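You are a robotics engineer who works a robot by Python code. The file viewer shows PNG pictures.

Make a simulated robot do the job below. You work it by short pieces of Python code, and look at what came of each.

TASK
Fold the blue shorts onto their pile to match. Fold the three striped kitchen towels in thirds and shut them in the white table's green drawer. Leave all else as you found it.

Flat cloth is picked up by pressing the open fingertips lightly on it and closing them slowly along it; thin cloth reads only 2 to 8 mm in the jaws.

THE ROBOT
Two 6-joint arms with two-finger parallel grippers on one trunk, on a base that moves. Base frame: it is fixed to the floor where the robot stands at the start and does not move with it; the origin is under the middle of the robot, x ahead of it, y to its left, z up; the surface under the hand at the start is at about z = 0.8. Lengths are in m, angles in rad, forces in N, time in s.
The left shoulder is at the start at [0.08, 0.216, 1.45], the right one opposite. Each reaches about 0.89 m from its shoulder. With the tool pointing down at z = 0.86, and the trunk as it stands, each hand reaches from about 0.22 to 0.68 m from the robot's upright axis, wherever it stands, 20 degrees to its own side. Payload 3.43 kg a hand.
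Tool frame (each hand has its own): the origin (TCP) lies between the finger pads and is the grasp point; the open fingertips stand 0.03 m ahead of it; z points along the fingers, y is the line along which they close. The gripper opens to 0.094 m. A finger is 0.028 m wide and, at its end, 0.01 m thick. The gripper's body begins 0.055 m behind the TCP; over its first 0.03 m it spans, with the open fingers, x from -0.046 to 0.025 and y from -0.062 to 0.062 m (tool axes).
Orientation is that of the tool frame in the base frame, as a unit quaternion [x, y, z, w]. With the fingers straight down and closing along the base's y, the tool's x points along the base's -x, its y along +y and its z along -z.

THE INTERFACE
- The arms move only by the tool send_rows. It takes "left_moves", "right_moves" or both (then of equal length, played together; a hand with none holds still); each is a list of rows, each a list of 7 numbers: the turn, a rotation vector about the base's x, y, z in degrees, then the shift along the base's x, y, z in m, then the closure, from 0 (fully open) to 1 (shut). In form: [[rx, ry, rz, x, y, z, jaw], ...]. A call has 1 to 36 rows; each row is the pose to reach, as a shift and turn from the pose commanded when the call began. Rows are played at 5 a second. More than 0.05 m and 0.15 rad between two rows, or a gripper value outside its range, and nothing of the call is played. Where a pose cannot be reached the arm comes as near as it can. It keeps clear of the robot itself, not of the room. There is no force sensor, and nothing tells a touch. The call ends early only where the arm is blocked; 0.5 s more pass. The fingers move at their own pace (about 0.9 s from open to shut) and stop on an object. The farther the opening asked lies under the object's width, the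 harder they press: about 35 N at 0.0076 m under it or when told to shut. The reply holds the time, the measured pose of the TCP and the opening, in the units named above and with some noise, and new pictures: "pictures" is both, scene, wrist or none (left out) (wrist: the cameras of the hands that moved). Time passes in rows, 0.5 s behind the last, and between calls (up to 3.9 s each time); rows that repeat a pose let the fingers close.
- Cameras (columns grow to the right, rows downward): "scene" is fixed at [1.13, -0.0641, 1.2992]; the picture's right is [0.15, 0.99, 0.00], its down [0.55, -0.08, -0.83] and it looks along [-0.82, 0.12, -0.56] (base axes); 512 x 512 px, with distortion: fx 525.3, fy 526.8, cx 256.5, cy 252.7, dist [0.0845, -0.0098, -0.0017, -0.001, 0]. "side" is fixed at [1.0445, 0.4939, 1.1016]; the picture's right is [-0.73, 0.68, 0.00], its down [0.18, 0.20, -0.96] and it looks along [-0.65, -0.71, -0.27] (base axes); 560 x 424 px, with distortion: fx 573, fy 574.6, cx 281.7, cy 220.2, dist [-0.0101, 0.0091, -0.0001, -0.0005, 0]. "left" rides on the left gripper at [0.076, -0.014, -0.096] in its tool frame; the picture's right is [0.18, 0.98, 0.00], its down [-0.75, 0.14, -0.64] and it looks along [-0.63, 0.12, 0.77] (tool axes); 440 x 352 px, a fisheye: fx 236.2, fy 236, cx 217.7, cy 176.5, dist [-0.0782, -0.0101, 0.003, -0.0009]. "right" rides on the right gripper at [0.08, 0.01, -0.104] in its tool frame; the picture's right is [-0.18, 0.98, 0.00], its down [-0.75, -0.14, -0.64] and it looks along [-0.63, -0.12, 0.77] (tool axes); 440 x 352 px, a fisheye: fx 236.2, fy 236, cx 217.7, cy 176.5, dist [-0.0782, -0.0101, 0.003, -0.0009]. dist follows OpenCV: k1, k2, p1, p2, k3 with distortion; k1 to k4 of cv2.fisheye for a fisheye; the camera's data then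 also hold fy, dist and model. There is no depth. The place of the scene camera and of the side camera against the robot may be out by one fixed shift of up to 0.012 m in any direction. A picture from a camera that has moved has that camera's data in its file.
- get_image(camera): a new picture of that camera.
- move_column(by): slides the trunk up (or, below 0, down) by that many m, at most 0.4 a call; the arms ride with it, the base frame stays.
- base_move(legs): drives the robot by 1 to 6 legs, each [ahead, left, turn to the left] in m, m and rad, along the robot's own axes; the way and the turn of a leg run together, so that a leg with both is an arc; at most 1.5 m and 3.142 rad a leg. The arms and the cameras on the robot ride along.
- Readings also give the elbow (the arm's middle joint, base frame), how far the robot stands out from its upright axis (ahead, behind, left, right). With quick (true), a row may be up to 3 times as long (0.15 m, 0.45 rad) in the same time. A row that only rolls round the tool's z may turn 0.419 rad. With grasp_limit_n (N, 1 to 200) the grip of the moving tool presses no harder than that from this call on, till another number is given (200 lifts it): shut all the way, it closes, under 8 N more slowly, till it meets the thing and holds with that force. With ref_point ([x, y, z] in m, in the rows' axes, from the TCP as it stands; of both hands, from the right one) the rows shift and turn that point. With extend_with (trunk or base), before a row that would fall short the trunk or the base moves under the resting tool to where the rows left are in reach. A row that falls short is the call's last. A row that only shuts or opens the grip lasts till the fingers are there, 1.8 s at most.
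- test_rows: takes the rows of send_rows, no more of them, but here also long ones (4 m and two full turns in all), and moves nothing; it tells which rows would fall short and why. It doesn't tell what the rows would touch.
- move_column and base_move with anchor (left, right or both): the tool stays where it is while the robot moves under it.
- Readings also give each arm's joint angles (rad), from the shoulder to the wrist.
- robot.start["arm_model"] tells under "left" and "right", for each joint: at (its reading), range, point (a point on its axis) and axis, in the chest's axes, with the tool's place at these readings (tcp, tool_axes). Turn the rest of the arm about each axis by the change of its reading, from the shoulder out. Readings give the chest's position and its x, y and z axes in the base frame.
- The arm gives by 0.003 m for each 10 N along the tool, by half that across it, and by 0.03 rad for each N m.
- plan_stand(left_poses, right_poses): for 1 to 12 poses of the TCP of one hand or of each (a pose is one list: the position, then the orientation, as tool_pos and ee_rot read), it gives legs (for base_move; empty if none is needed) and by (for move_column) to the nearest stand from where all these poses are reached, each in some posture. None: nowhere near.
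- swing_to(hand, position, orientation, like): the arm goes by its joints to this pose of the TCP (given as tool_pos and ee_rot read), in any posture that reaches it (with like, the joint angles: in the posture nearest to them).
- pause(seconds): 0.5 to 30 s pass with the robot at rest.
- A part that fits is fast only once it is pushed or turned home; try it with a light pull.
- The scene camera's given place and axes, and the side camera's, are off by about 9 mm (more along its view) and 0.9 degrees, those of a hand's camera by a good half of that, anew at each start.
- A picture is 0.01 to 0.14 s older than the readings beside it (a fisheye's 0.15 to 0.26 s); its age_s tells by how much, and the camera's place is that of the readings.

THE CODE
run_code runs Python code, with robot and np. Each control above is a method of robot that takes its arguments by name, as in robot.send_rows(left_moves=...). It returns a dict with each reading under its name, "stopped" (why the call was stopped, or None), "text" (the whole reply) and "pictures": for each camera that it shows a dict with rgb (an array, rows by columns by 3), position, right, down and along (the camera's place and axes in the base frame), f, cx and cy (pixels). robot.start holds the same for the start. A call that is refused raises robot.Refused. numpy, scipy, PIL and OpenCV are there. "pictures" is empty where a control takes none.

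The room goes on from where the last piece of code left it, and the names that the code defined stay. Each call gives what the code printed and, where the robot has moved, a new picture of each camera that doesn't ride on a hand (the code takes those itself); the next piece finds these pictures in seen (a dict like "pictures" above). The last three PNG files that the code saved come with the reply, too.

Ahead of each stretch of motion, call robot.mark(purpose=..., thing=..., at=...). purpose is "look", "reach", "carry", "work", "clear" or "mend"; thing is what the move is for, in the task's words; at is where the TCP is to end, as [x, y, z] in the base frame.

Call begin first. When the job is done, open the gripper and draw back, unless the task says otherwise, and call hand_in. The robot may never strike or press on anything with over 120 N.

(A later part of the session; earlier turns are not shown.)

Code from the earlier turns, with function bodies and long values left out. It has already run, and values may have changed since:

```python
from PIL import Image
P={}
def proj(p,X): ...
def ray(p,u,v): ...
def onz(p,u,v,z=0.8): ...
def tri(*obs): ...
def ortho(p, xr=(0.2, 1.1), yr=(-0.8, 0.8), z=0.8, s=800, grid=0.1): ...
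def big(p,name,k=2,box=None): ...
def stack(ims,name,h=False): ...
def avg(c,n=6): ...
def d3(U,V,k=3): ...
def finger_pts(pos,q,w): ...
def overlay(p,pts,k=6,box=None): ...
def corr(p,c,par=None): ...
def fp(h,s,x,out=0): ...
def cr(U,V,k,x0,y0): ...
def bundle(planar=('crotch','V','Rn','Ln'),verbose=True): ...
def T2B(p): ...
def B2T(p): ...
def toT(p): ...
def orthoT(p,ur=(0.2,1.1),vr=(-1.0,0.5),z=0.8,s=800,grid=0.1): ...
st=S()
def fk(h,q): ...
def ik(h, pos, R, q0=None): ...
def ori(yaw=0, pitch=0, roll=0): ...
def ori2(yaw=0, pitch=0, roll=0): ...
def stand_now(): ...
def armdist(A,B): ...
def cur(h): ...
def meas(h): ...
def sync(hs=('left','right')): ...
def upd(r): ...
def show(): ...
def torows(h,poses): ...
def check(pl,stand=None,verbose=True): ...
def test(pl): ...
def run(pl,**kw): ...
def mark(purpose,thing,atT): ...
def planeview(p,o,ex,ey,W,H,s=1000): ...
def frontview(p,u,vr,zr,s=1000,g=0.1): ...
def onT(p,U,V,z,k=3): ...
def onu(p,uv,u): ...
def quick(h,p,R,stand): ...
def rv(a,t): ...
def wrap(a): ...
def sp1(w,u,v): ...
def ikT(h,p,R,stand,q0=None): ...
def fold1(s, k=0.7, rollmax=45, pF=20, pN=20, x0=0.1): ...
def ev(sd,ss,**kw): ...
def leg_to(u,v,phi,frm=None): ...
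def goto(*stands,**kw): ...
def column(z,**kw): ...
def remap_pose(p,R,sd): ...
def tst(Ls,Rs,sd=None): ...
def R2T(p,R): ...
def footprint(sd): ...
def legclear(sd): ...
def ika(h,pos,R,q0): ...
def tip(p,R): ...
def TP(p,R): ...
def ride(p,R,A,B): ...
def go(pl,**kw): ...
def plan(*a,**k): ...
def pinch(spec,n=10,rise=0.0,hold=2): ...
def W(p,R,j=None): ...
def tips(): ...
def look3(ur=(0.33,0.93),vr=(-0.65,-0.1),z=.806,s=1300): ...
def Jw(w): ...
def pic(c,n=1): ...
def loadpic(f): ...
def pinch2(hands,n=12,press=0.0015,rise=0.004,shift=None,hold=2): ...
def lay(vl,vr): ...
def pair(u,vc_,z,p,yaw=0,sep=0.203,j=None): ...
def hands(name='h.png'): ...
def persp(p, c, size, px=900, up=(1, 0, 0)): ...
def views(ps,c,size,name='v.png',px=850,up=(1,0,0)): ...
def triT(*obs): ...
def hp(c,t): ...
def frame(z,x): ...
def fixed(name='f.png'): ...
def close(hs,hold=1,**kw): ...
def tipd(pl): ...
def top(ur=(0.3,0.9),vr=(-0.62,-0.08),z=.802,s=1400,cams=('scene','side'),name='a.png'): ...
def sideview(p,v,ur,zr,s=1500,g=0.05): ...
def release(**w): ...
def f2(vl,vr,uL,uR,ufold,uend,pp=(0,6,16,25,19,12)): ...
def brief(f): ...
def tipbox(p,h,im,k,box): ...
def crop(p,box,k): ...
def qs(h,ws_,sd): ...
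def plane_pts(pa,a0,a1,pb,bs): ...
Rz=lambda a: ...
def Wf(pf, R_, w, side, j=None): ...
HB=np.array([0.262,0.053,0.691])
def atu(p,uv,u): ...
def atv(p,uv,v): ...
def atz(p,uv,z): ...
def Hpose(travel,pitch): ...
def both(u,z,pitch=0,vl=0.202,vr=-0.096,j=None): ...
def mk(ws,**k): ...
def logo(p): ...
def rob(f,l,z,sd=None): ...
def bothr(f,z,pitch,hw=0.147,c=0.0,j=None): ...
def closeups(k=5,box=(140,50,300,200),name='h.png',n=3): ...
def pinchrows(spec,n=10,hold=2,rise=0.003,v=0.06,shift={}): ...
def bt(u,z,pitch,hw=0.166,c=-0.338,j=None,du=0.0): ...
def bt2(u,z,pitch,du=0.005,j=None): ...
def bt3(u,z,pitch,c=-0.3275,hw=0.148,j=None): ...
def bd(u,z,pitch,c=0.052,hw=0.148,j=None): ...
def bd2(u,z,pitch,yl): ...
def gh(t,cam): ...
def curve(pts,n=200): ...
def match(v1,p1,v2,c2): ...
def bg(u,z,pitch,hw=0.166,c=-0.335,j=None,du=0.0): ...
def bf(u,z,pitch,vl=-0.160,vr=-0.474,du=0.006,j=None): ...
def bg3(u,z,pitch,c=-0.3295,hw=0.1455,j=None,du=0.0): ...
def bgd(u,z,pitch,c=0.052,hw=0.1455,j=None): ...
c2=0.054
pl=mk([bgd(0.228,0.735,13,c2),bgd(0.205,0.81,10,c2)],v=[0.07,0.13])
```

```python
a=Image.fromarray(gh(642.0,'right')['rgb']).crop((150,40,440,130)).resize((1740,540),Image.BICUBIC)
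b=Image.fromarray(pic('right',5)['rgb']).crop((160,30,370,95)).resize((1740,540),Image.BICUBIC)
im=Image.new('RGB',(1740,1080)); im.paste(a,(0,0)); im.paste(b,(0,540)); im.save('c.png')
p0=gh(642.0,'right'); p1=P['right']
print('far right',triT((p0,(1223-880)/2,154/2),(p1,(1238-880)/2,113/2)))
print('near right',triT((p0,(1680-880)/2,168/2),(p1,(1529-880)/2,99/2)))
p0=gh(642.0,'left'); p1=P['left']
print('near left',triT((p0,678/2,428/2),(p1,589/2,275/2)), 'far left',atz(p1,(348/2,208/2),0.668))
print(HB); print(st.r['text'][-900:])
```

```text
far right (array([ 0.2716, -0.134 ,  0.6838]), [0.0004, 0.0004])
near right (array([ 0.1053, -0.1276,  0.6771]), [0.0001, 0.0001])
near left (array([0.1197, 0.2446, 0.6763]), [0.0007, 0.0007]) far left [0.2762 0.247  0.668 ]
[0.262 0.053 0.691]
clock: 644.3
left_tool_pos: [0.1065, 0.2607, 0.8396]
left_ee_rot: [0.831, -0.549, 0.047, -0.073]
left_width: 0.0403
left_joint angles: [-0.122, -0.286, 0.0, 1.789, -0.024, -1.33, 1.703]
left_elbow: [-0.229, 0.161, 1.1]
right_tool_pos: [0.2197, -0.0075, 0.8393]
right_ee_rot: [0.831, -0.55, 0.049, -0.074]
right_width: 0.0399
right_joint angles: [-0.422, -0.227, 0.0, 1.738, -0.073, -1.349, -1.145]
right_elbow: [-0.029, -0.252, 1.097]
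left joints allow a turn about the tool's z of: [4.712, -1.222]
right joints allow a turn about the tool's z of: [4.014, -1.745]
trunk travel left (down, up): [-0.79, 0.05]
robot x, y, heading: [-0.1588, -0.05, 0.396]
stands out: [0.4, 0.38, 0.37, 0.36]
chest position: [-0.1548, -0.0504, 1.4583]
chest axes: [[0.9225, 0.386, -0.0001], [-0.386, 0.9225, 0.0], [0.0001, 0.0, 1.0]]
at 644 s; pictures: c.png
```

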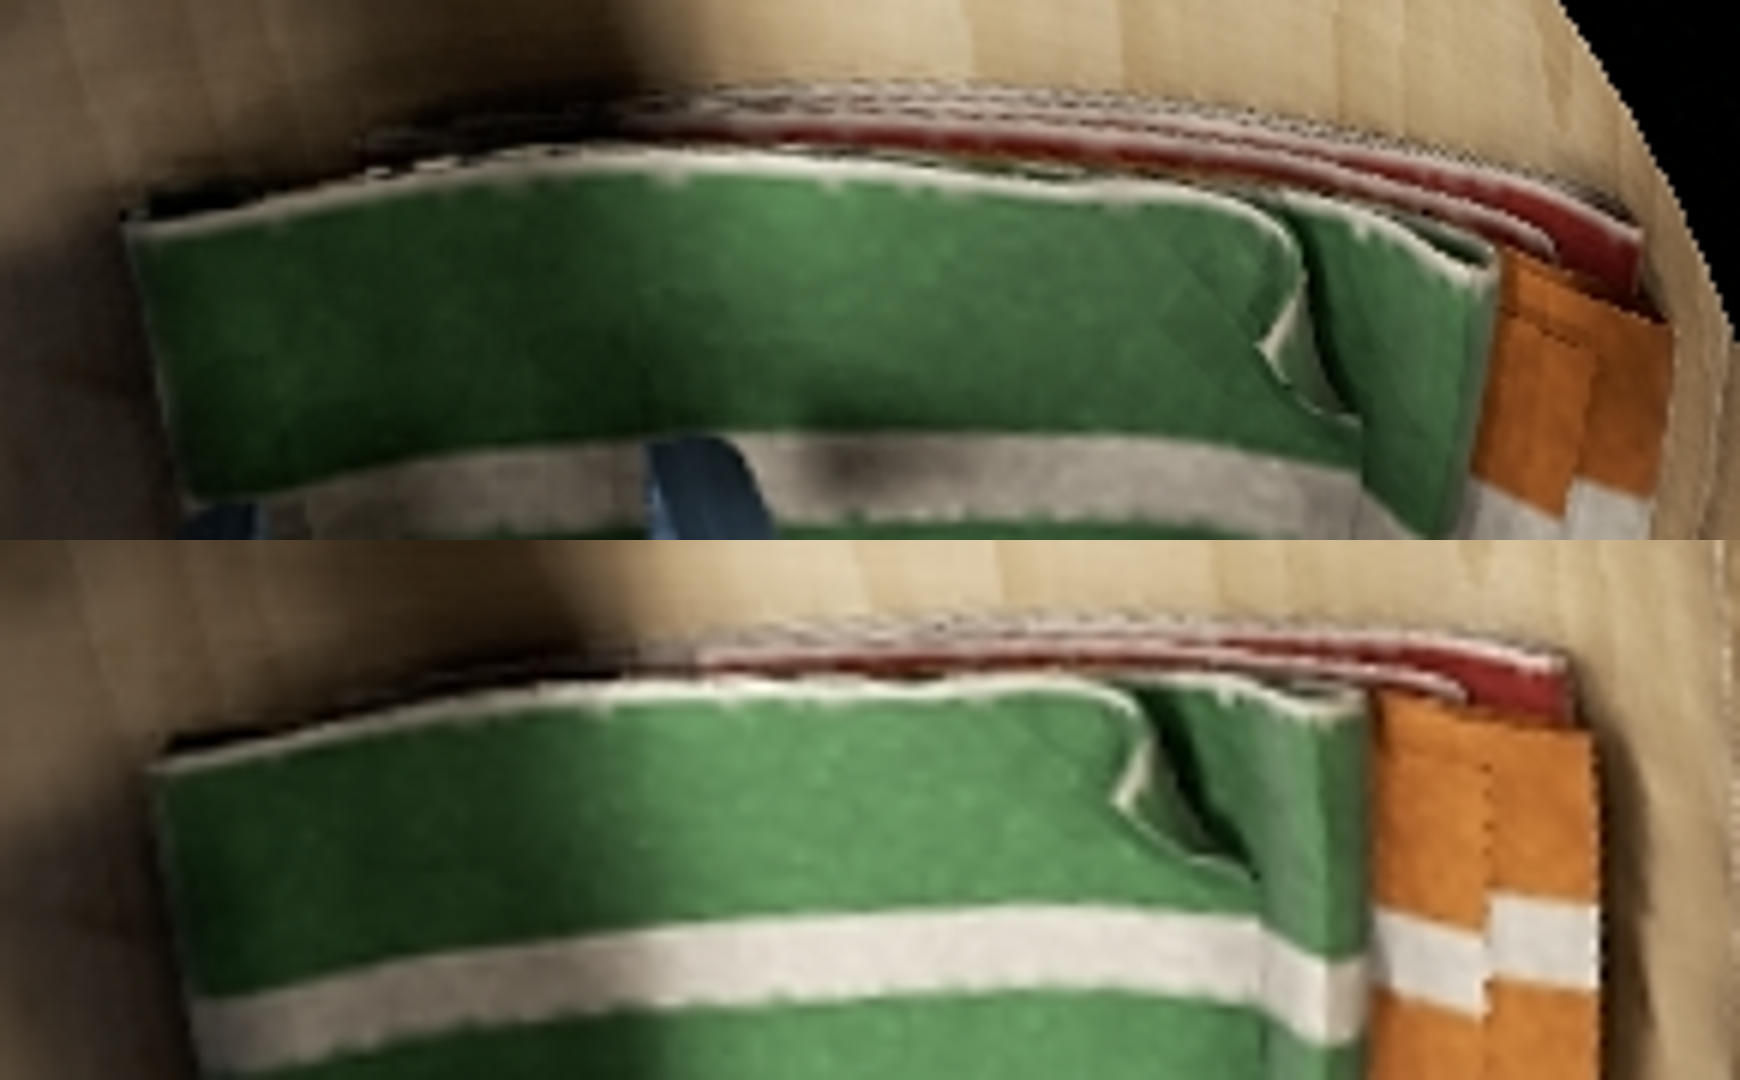

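```python
def enh(p,box,k,g=0.5):
    a=np.asarray(Image.fromarray(p['rgb']).crop(box).resize(((box[2]-box[0])*k,(box[3]-box[1])*k),Image.BICUBIC)).astype(float)/255
    a=np.clip(a*1.6,0,1)**g; return Image.fromarray((a*255).astype('uint8'))
a=enh(gh(642.0,'right'),(155,50,255,100),12); b=enh(pic('right',9),(165,35,245,75),15)
im=Image.new('RGB',(1200,1200)); im.paste(a,(0,0)); im.paste(b,(0,600)); im.save('c.png')
stack([enh(gh(642.0,'left'),(150,20,270,220),5),enh(pic('left',9),(150,0,330,150),6)],'d.png',True)
```

```text
at 644 s; pictures: c.png, d.png
```

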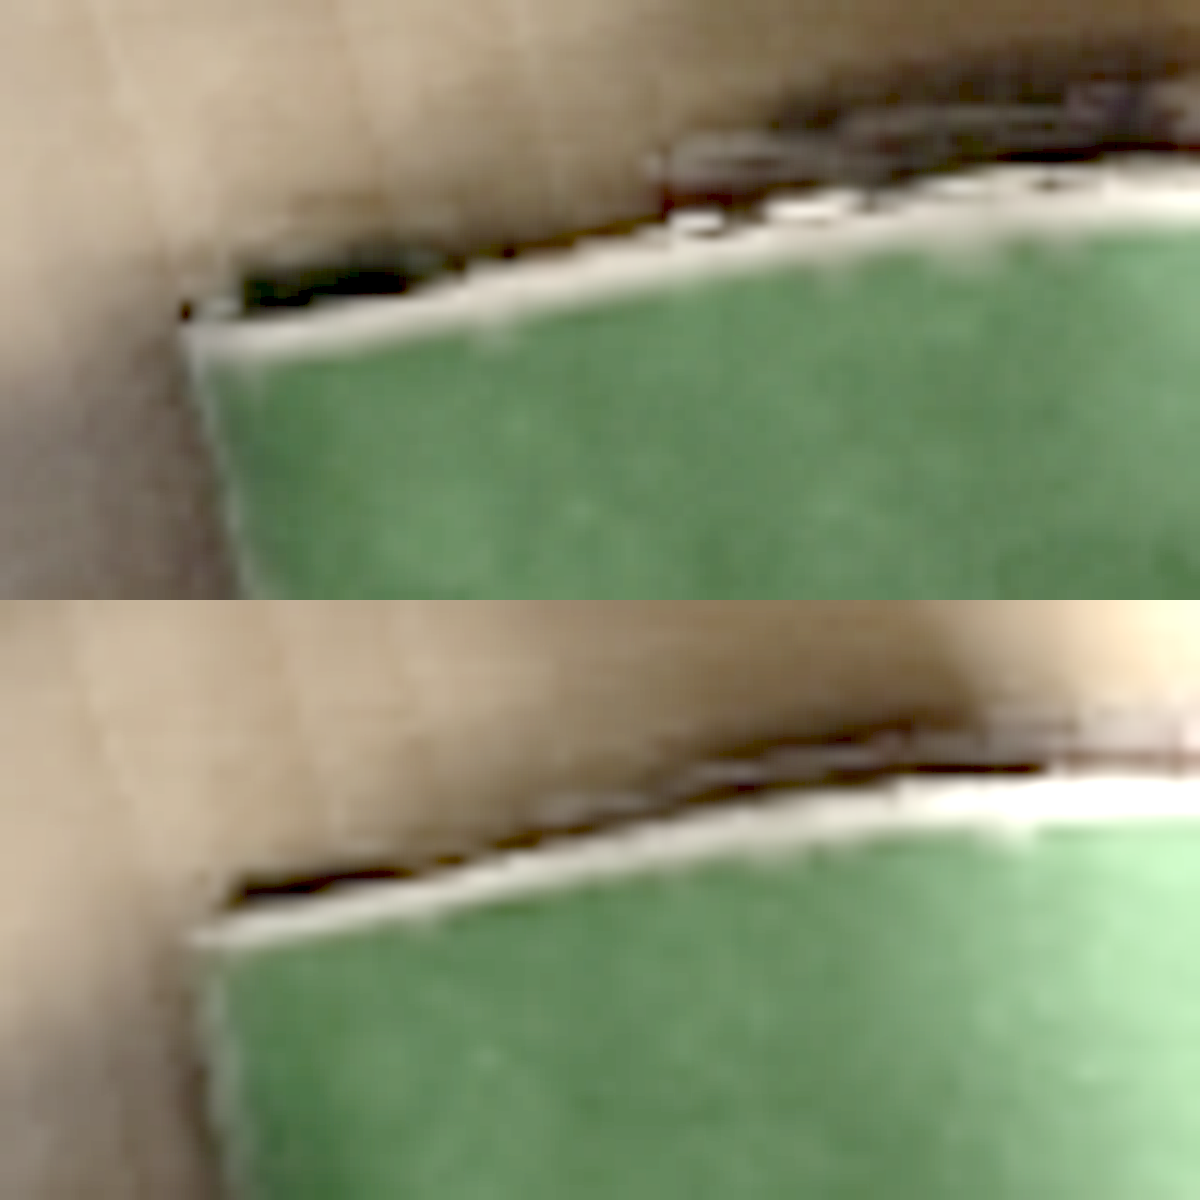

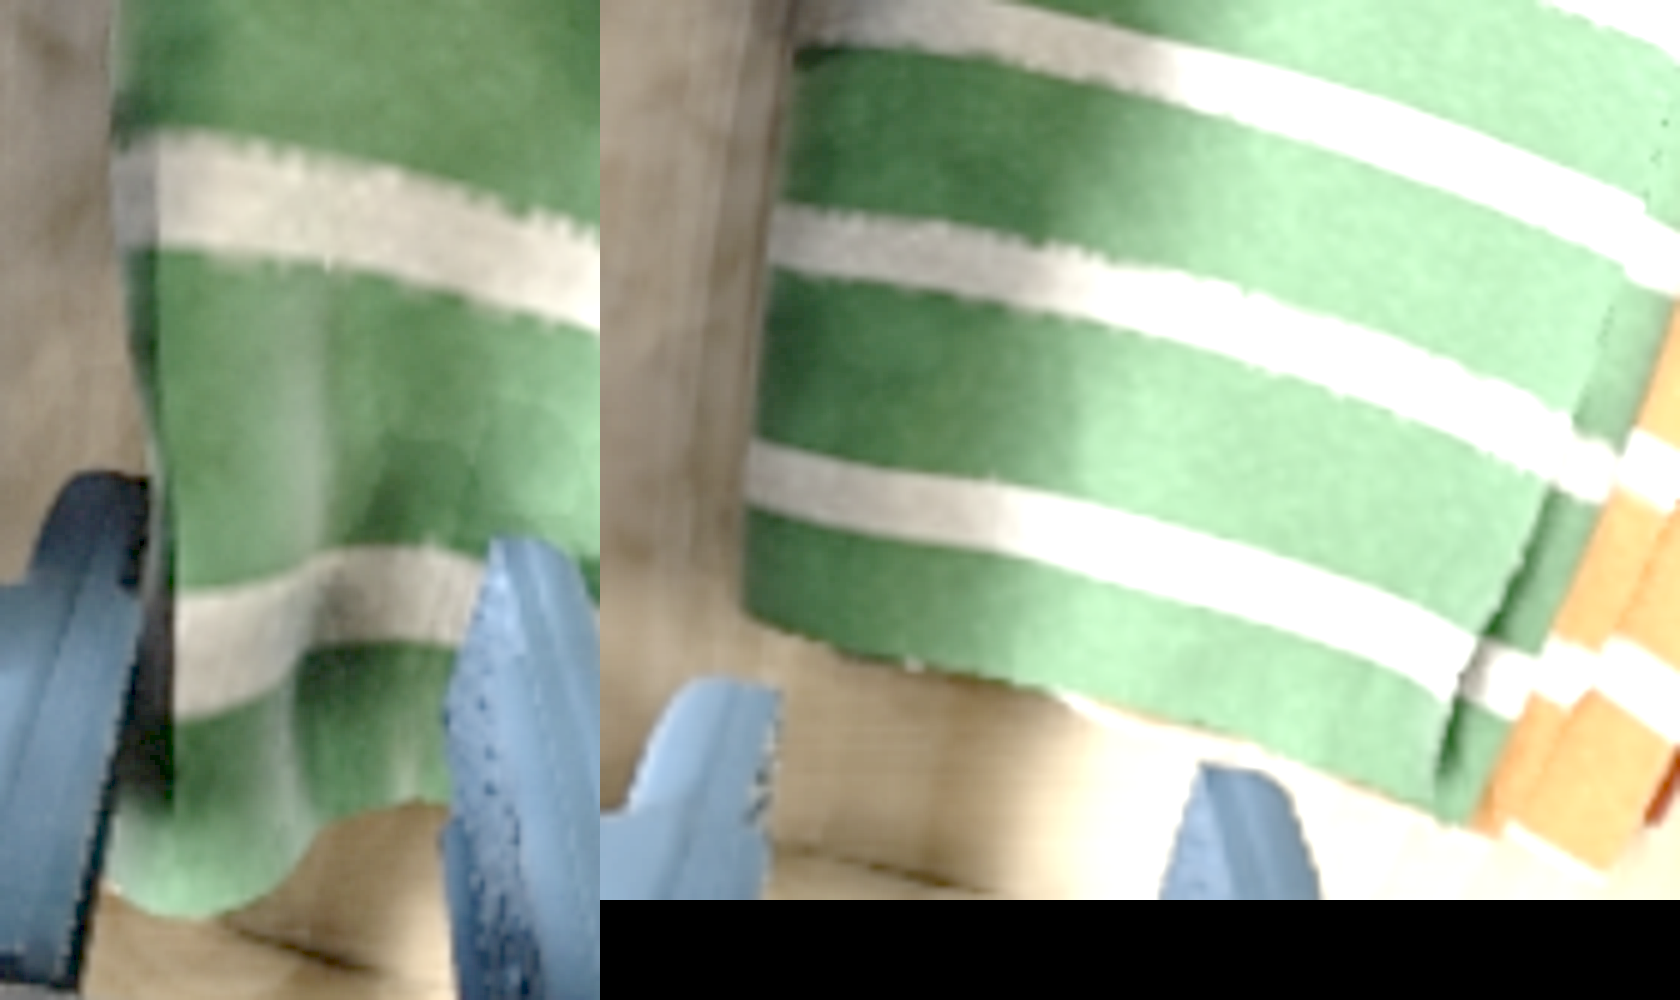

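```python
def Ppose(uf,pitch,v=0.052,z=0.735,j=None):
    # closed fingertips whose leading edge is at u=uf
    a=np.radians(pitch); return W([uf-0.010*np.cos(a),v,z-0.010*np.sin(a)],ori(90,pitch),j)
sd=np.array([-0.305,0.085,0,1.458])
path=[W([0.066,-0.023,0.81],ori(90,10),0.57),W([0.0,0.01,0.805],ori(90,12),1),W([-0.03,0.04,0.77],ori(90,14),1),Ppose(-0.008,16,j=1),Ppose(0.10,27,j=1),Ppose(0.20,38,j=1),Ppose(0.297,42,j=1)]
print(tst(None,path,sd),legclear(sd)); qs('right',path,sd)
ps=pic('scene',3)
stack([orthoT(ps,(-0.08,0.32),(-0.30,0.40),.764,2000,.05),orthoT(pic('right',3),(-0.08,0.32),(-0.30,0.40),.764,2000,.05)],'a.png',False)
```

```text
every row is in reach 0.3799912078435785
right [ 0.066 -0.023  0.81 ] [-0.41 -0.22  0.    1.73 -0.07 -1.35 -1.16] 0.0 elbow [-0.26 -0.15  1.1 ]
right [0.    0.01  0.805] [-0.67 -0.34  0.    1.81 -0.13 -1.31 -0.87] 0.0 elbow [-0.29 -0.18  1.1 ]
right [-0.03  0.04  0.77] [-0.89 -0.33  0.    1.68 -0.2  -1.2  -0.62] 0.0 elbow [-0.28 -0.19  1.1 ]
right [-0.018  0.052  0.732] [-0.91 -0.25  0.    1.49 -0.25 -1.07 -0.56] 0.0 elbow [-0.26 -0.17  1.1 ]
right [0.091 0.052 0.73 ] [-0.72 -0.11  0.    1.29 -0.4  -0.86 -0.64] 0.0 elbow [-0.23 -0.13  1.09]
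right [0.192 0.052 0.729] [-0.59  0.09  0.    0.98 -0.66 -0.59 -0.51] 0.0 elbow [-0.17 -0.09  1.1 ]
right [0.29  0.052 0.728] [-0.47  0.45  0.    0.37 -1.14 -0.34 -0.09] 0.003 elbow [-0.05 -0.04  1.15]
at 644 s; pictures: scene, side, a.png
```

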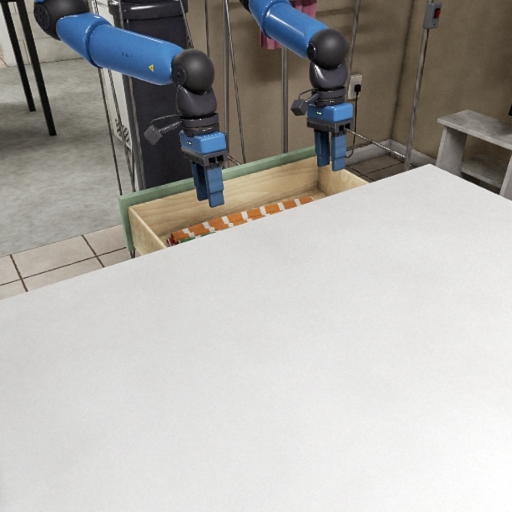

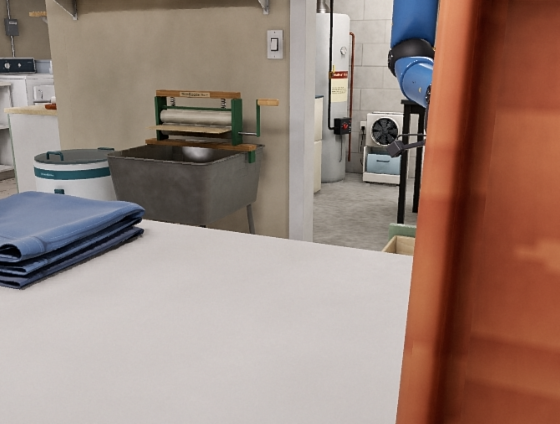

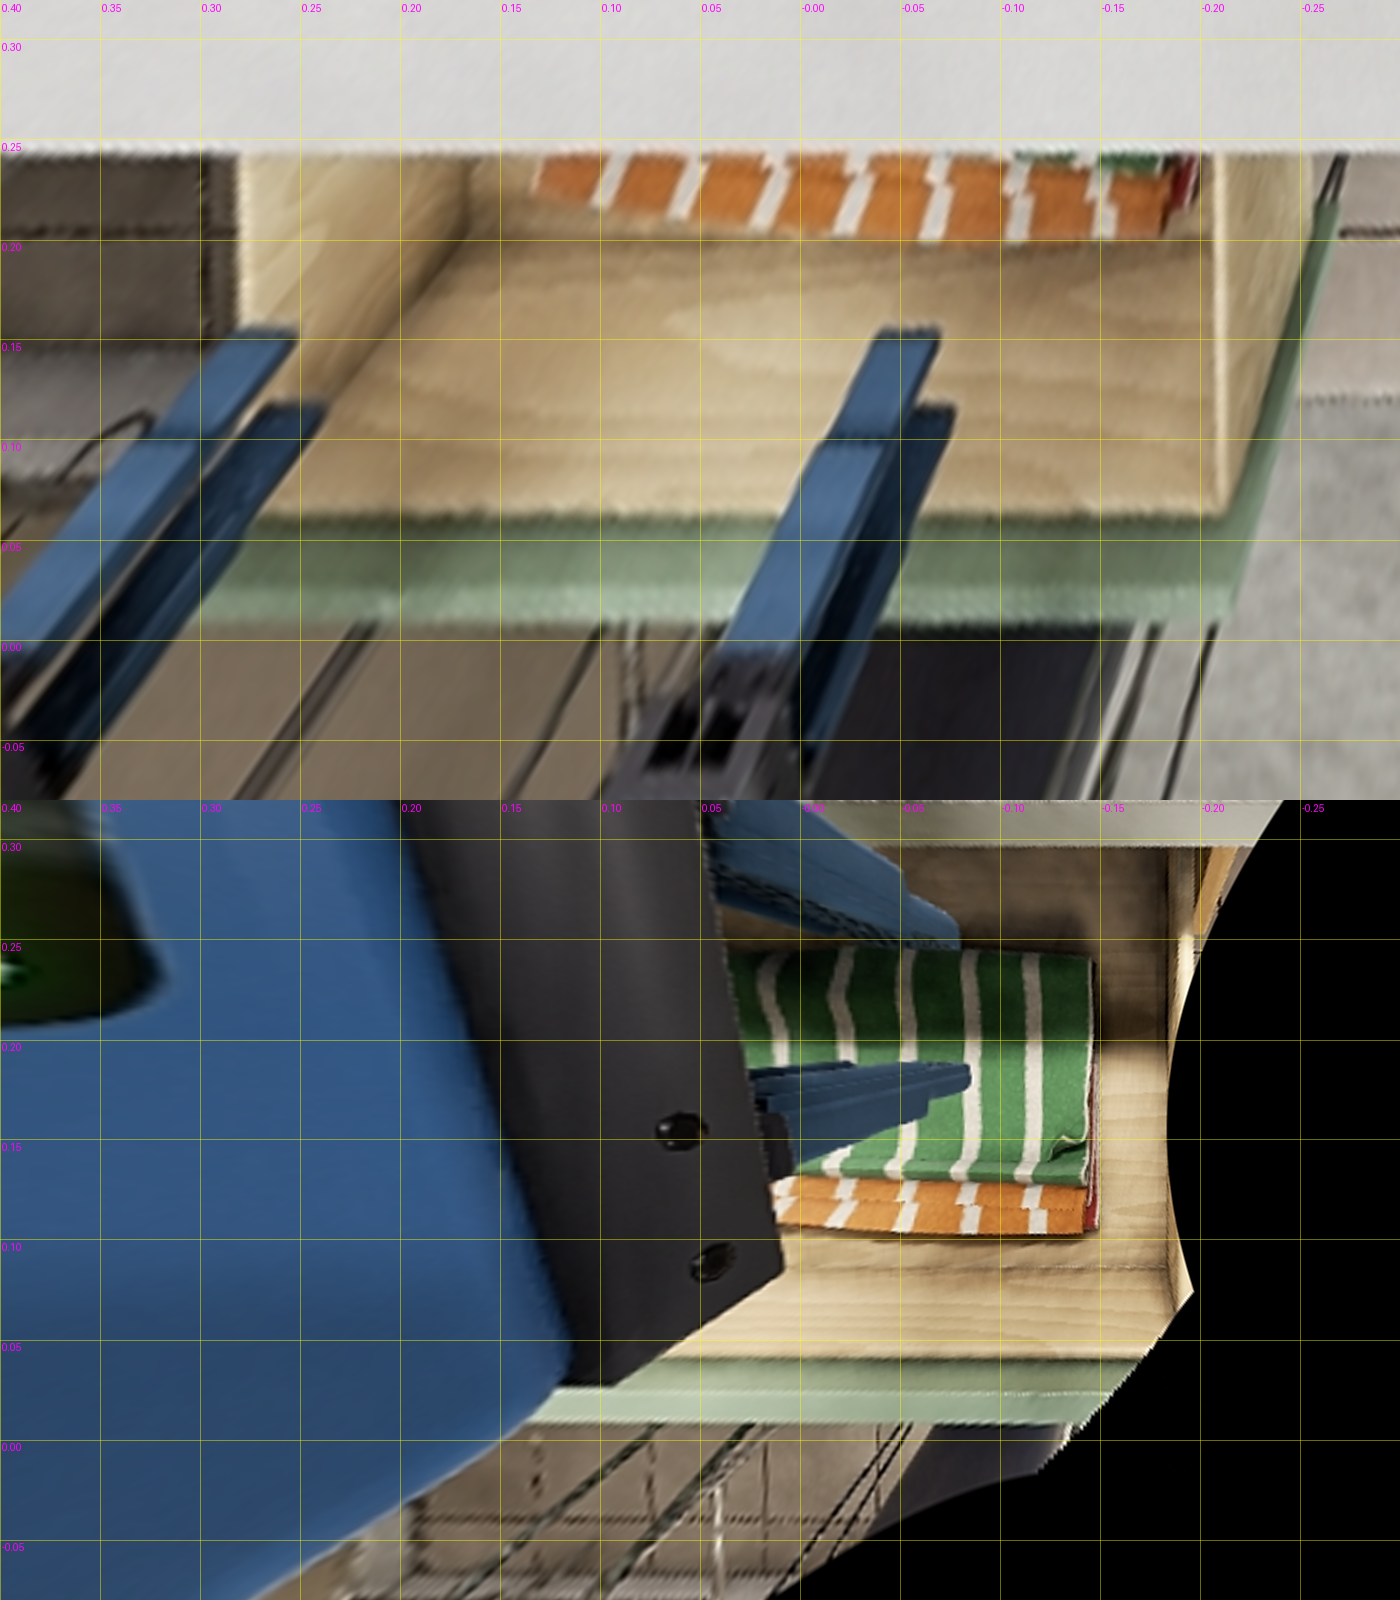

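```python
mark('reach','green drawer',[-0.02,0.052,0.755])
r=goto((-0.282,0.118,0))
if not r['stopped']:
    pl=plan(R=[W([0.0,0.03,0.807],ori(90,11),1.0),W([-0.032,0.046,0.775],ori(90,13),1.0),Ppose(-0.010,15,z=0.73,j=1.0)],v=[0.14,0.12,0.09])
    check(pl); ok=go(pl,pictures='none')
    hands('h.png'); big(pic('scene'),'s.png',4,(100,60,400,280))
```

```text
[[-0.11656760407121586, 0.10164804890467043, 0.0054854123645791675]] None
t 646.1 stopped None stand [-0.2765  0.1166 -0.257   1.4583]
left T [0.0842 0.2995 0.8394] err [0. 0. 0.] rot err 0.0 w 0.0403 q [-0.12 -0.29  0.    1.79 -0.02 -1.33  1.7 ]
right T [0.0851 0.0087 0.8383] err [0. 0. 0.] rot err 0.0 w 0.0399 q [-0.42 -0.22  0.    1.74 -0.07 -1.35 -1.15]
rows 11 ik err [0. 0.] at [0 0] arm dist 0.275 at 6 elbow z 1.098 dq 0.11 
  end q {'left': array([-0.13, -0.29,  0.  ,  1.79, -0.03, -1.33,  1.72]), 'right': array([-0.92, -0.35,  0.  ,  1.55, -0.24, -1.04, -0.55])}
every row is in reach
t 648.6 stopped None stand [-0.2768  0.1171 -0.257   1.4583]
left T [0.0824 0.3017 0.8395] err [-0.0018  0.0022  0.0001] rot err 0.1 w 0.0403 q [-0.12 -0.29  0.    1.79 -0.02 -1.33  1.7 ]
right T [-0.029   0.0542  0.7573] err [-0.0016  0.0022  0.0009] rot err 0.3 w 0.0 q [-0.92 -0.35  0.    1.55 -0.24 -1.06 -0.55]
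at 649 s; pictures: scene, side, h.png, s.png
```

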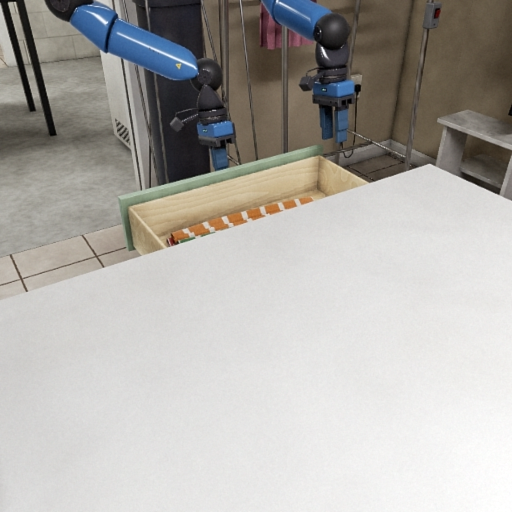

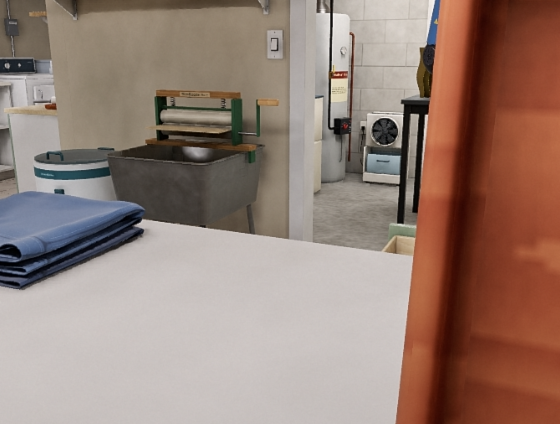

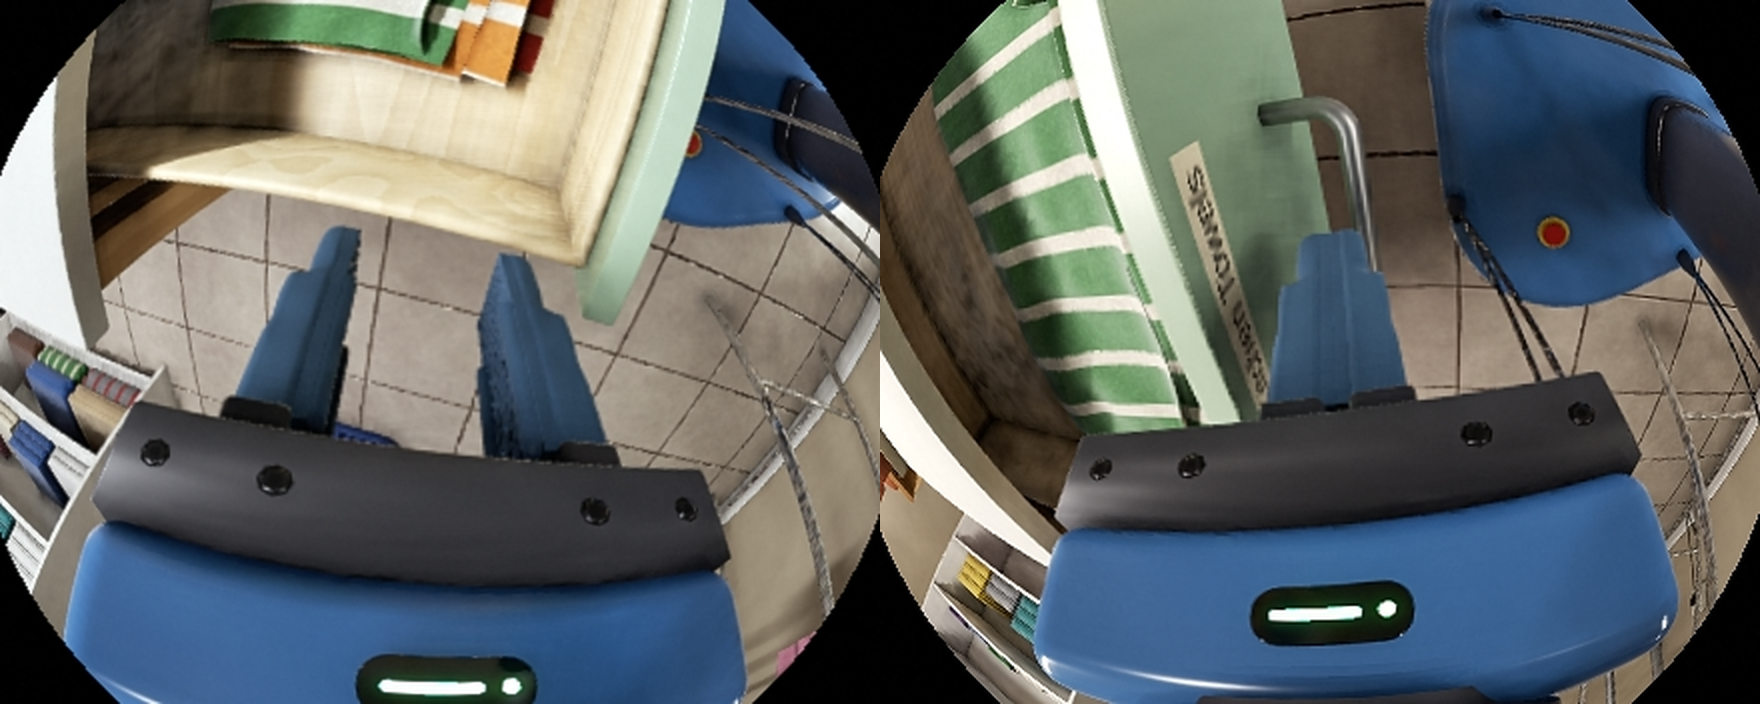

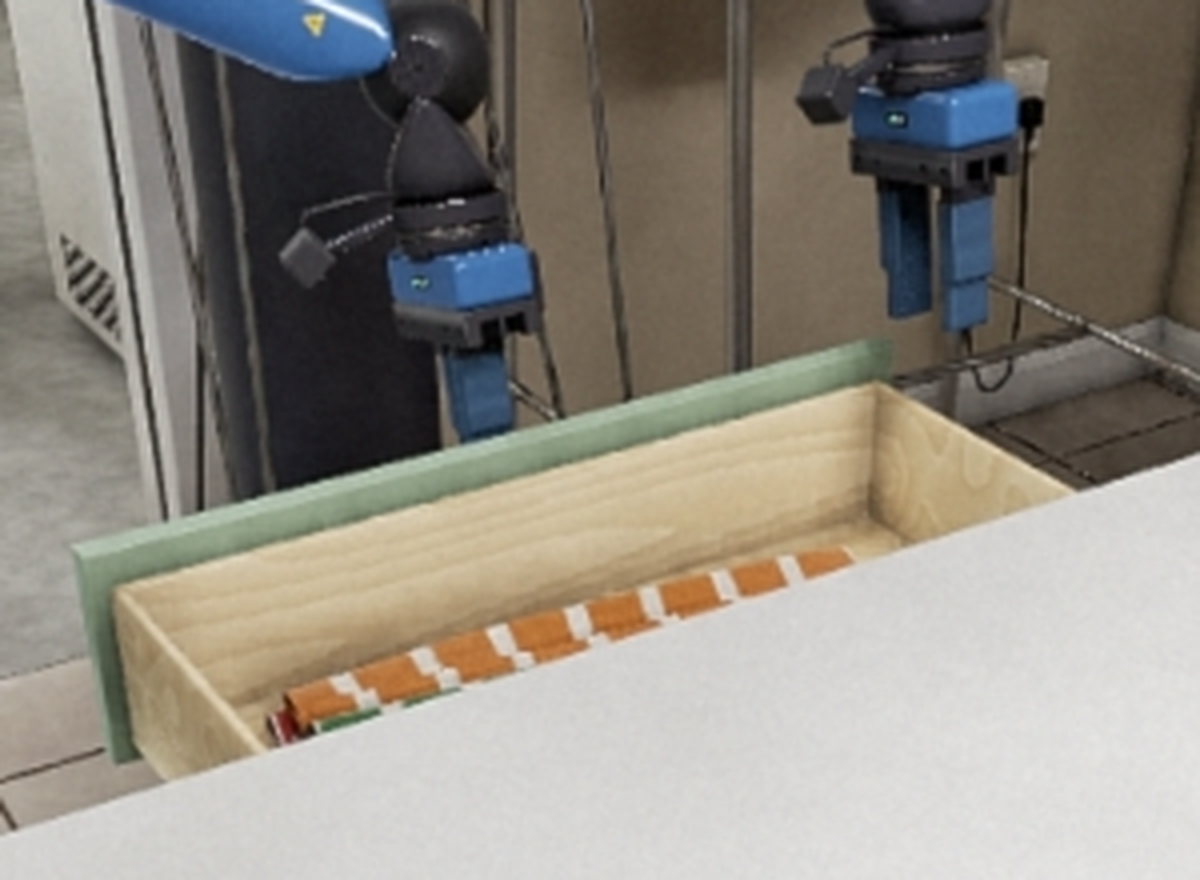

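```python
sync()
mark('work','green drawer',[0.268,0.054,0.749])
pl=plan(R=[Ppose(0.012,17,0.054,0.73,1.0),Ppose(0.13,26,0.054,0.73,1.0),Ppose(0.26,34,0.054,0.73,1.0),Ppose(0.2945,35,0.054,0.73,1.0)],v=[0.05,0.11,0.11,0.035])
check(pl); ok=go(pl,pictures='none'); tips()
hands('h.png'); big(pic('scene'),'s.png',4,(100,60,400,280))
```

```text
rows 21 ik err [0. 0.] at [0 0] arm dist 0.248 at 11 elbow z 1.094 dq 0.08 
  end q {'left': array([-0.12, -0.29,  0.  ,  1.79, -0.03, -1.33,  1.71]), 'right': array([-0.42,  0.28,  0.  ,  0.72, -0.52, -0.48, -0.76])}
every row is in reach
t 653.2 stopped None stand [-0.2769  0.1171 -0.257   1.4583]
left T [0.0822 0.3019 0.8396] err [-0.0002  0.0002  0.0001] rot err 0.0 w 0.0403 q [-0.12 -0.29  0.    1.79 -0.02 -1.33  1.7 ]
right T [0.2681 0.0539 0.7487] err [-0.001  -0.0001 -0.0001] rot err 0.3 w 0.0 q [-0.41  0.28  0.    0.72 -0.51 -0.48 -0.77]
left tip [0.0874 0.302  0.8101] z [ 0.1729  0.0028 -0.9849] y [-0.9849 -0.007  -0.1729]
right tip [0.2853 0.0541 0.7241] z [ 0.5723  0.0043 -0.8201] y [-0.8201 -0.0018 -0.5723]
at 653 s; pictures: scene, side, h.png, s.png
```

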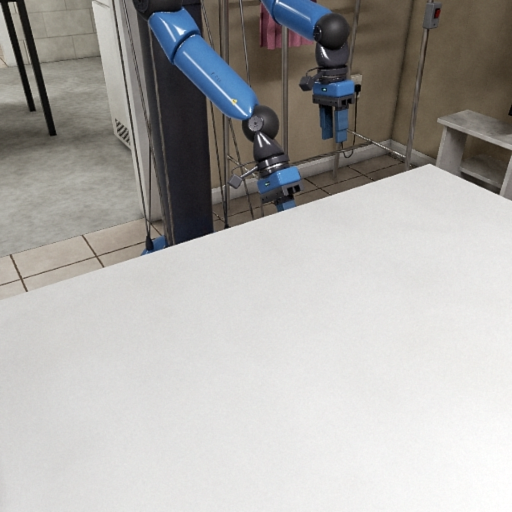

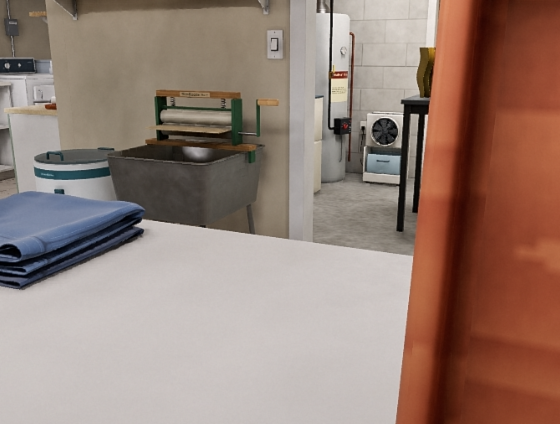

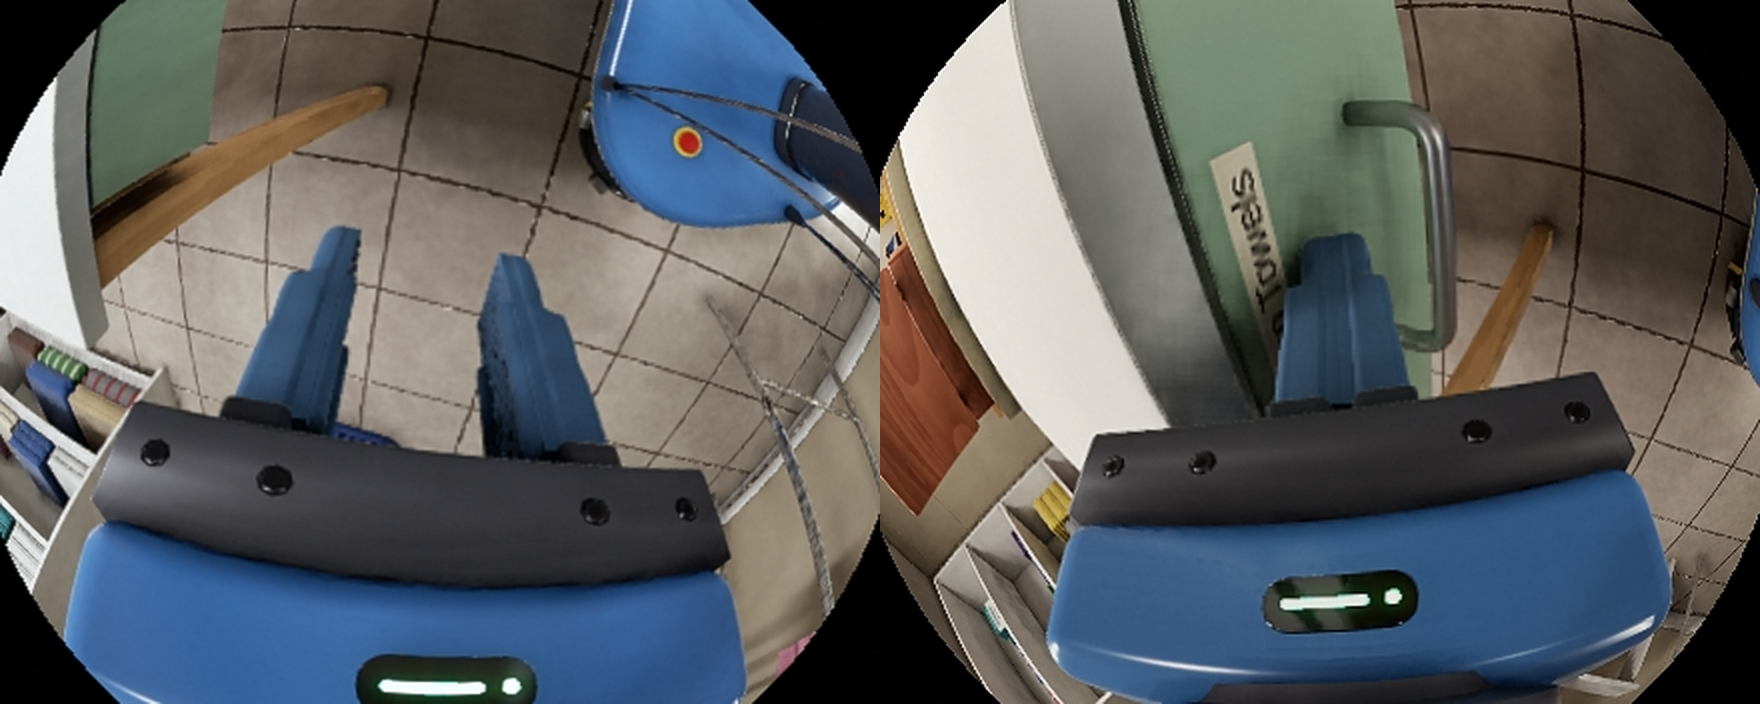

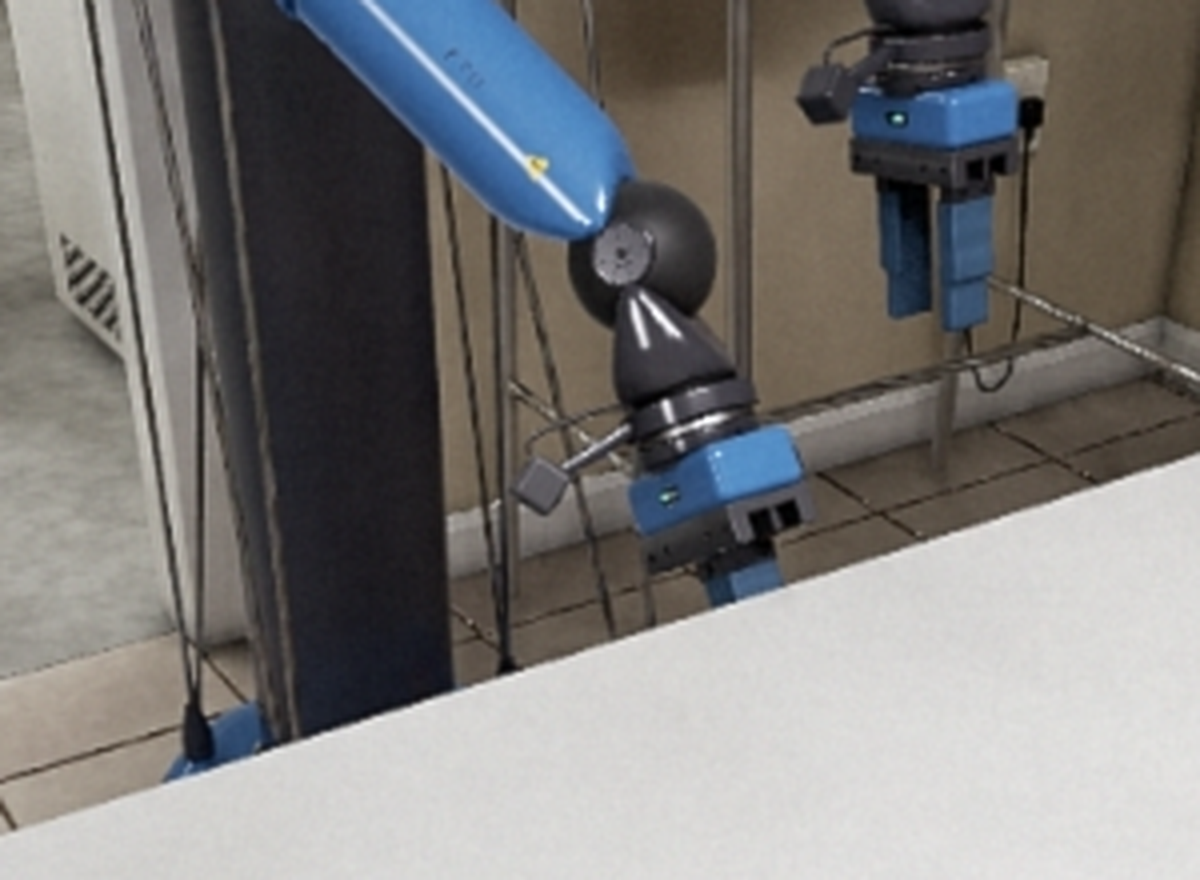

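```python
p=Ppose(0.298,35,0.054,0.73,1.0)
run({'right':[p,p]},pictures='none'); tips()
```

```text
t 653.7 stopped None stand [-0.2769  0.117  -0.257   1.4584]
left T [0.0819 0.3016 0.8399] err [-0.0006 -0.0001  0.0004] rot err 0.2 w 0.0403 q [-0.12 -0.29  0.    1.79 -0.02 -1.33  1.7 ]
right T [0.2694 0.054  0.7488] err [-0.0032  0.     -0.    ] rot err 0.1 w 0.0 q [-0.41  0.29  0.    0.7  -0.51 -0.48 -0.76]
left tip [0.0871 0.3017 0.8104] z [ 0.1756  0.0023 -0.9845] y [-0.9844 -0.007  -0.1756]
right tip [0.2866 0.0541 0.7242] z [ 0.5729  0.0022 -0.8196] y [-0.8196 -0.0008 -0.5729]
at 654 s; pictures: scene, side
```

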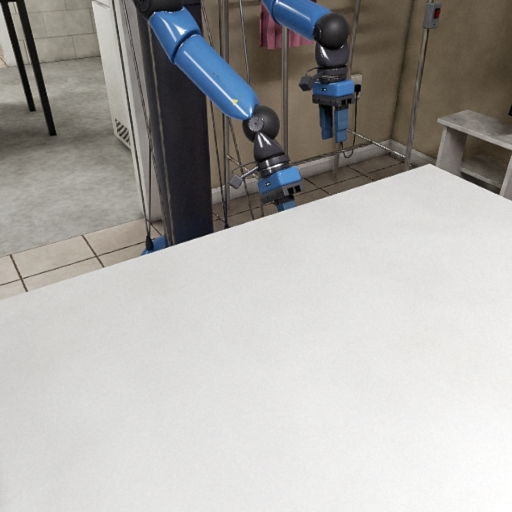

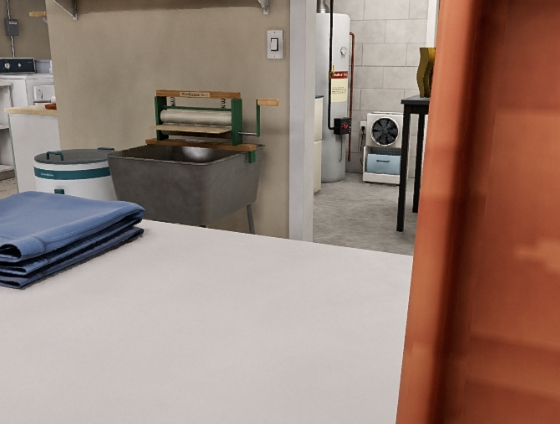

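```python
mark('clear','green drawer',[0.09,-0.04,0.86])
lp,lR=cur('left')
pl=plan(L=[(lp,lR,st.jaw['left']),(lp,lR,0.0)],R=[W([0.215,0.045,0.755],ori(90,30),1.0),W([0.10,-0.04,0.83],ori(90,14),0.0)],v=[0.12,0.16])
check(pl); ok=go(pl,pictures='none')
hands('h.png'); fixed('f.png')
for c in('left','right'): P[c]=pic(c,3)
stack([frontview(P[c],0.294,(-0.35,0.45),(0.55,0.85),1600,0.05) for c in('right',)],'a.png',False)
```

```text
rows 11 ik err [0. 0.] at [0 0] arm dist 0.259 at 2 elbow z 1.094 dq 0.15 
  end q {'left': array([-0.12, -0.29,  0.  ,  1.79, -0.03, -1.33,  1.71]), 'right': array([-0.24, -0.29,  0.  ,  1.84, -0.06, -1.32, -1.32])}
every row is in reach
t 656.9 stopped None stand [-0.2768  0.1171 -0.257   1.4583]
left T [0.0824 0.3009 0.8403] err [ 0.     -0.0008  0.0008] rot err 0.1 w 0.0935 q [-0.12 -0.29  0.    1.79 -0.02 -1.33  1.7 ]
right T [ 0.0928 -0.0399  0.8591] err [ 0.      0.0001 -0.    ] rot err 0.4 w 0.0939 q [-0.25 -0.29  0.    1.84 -0.06 -1.31 -1.32]
at 657 s; pictures: scene, side, h.png, f.png, a.png
```

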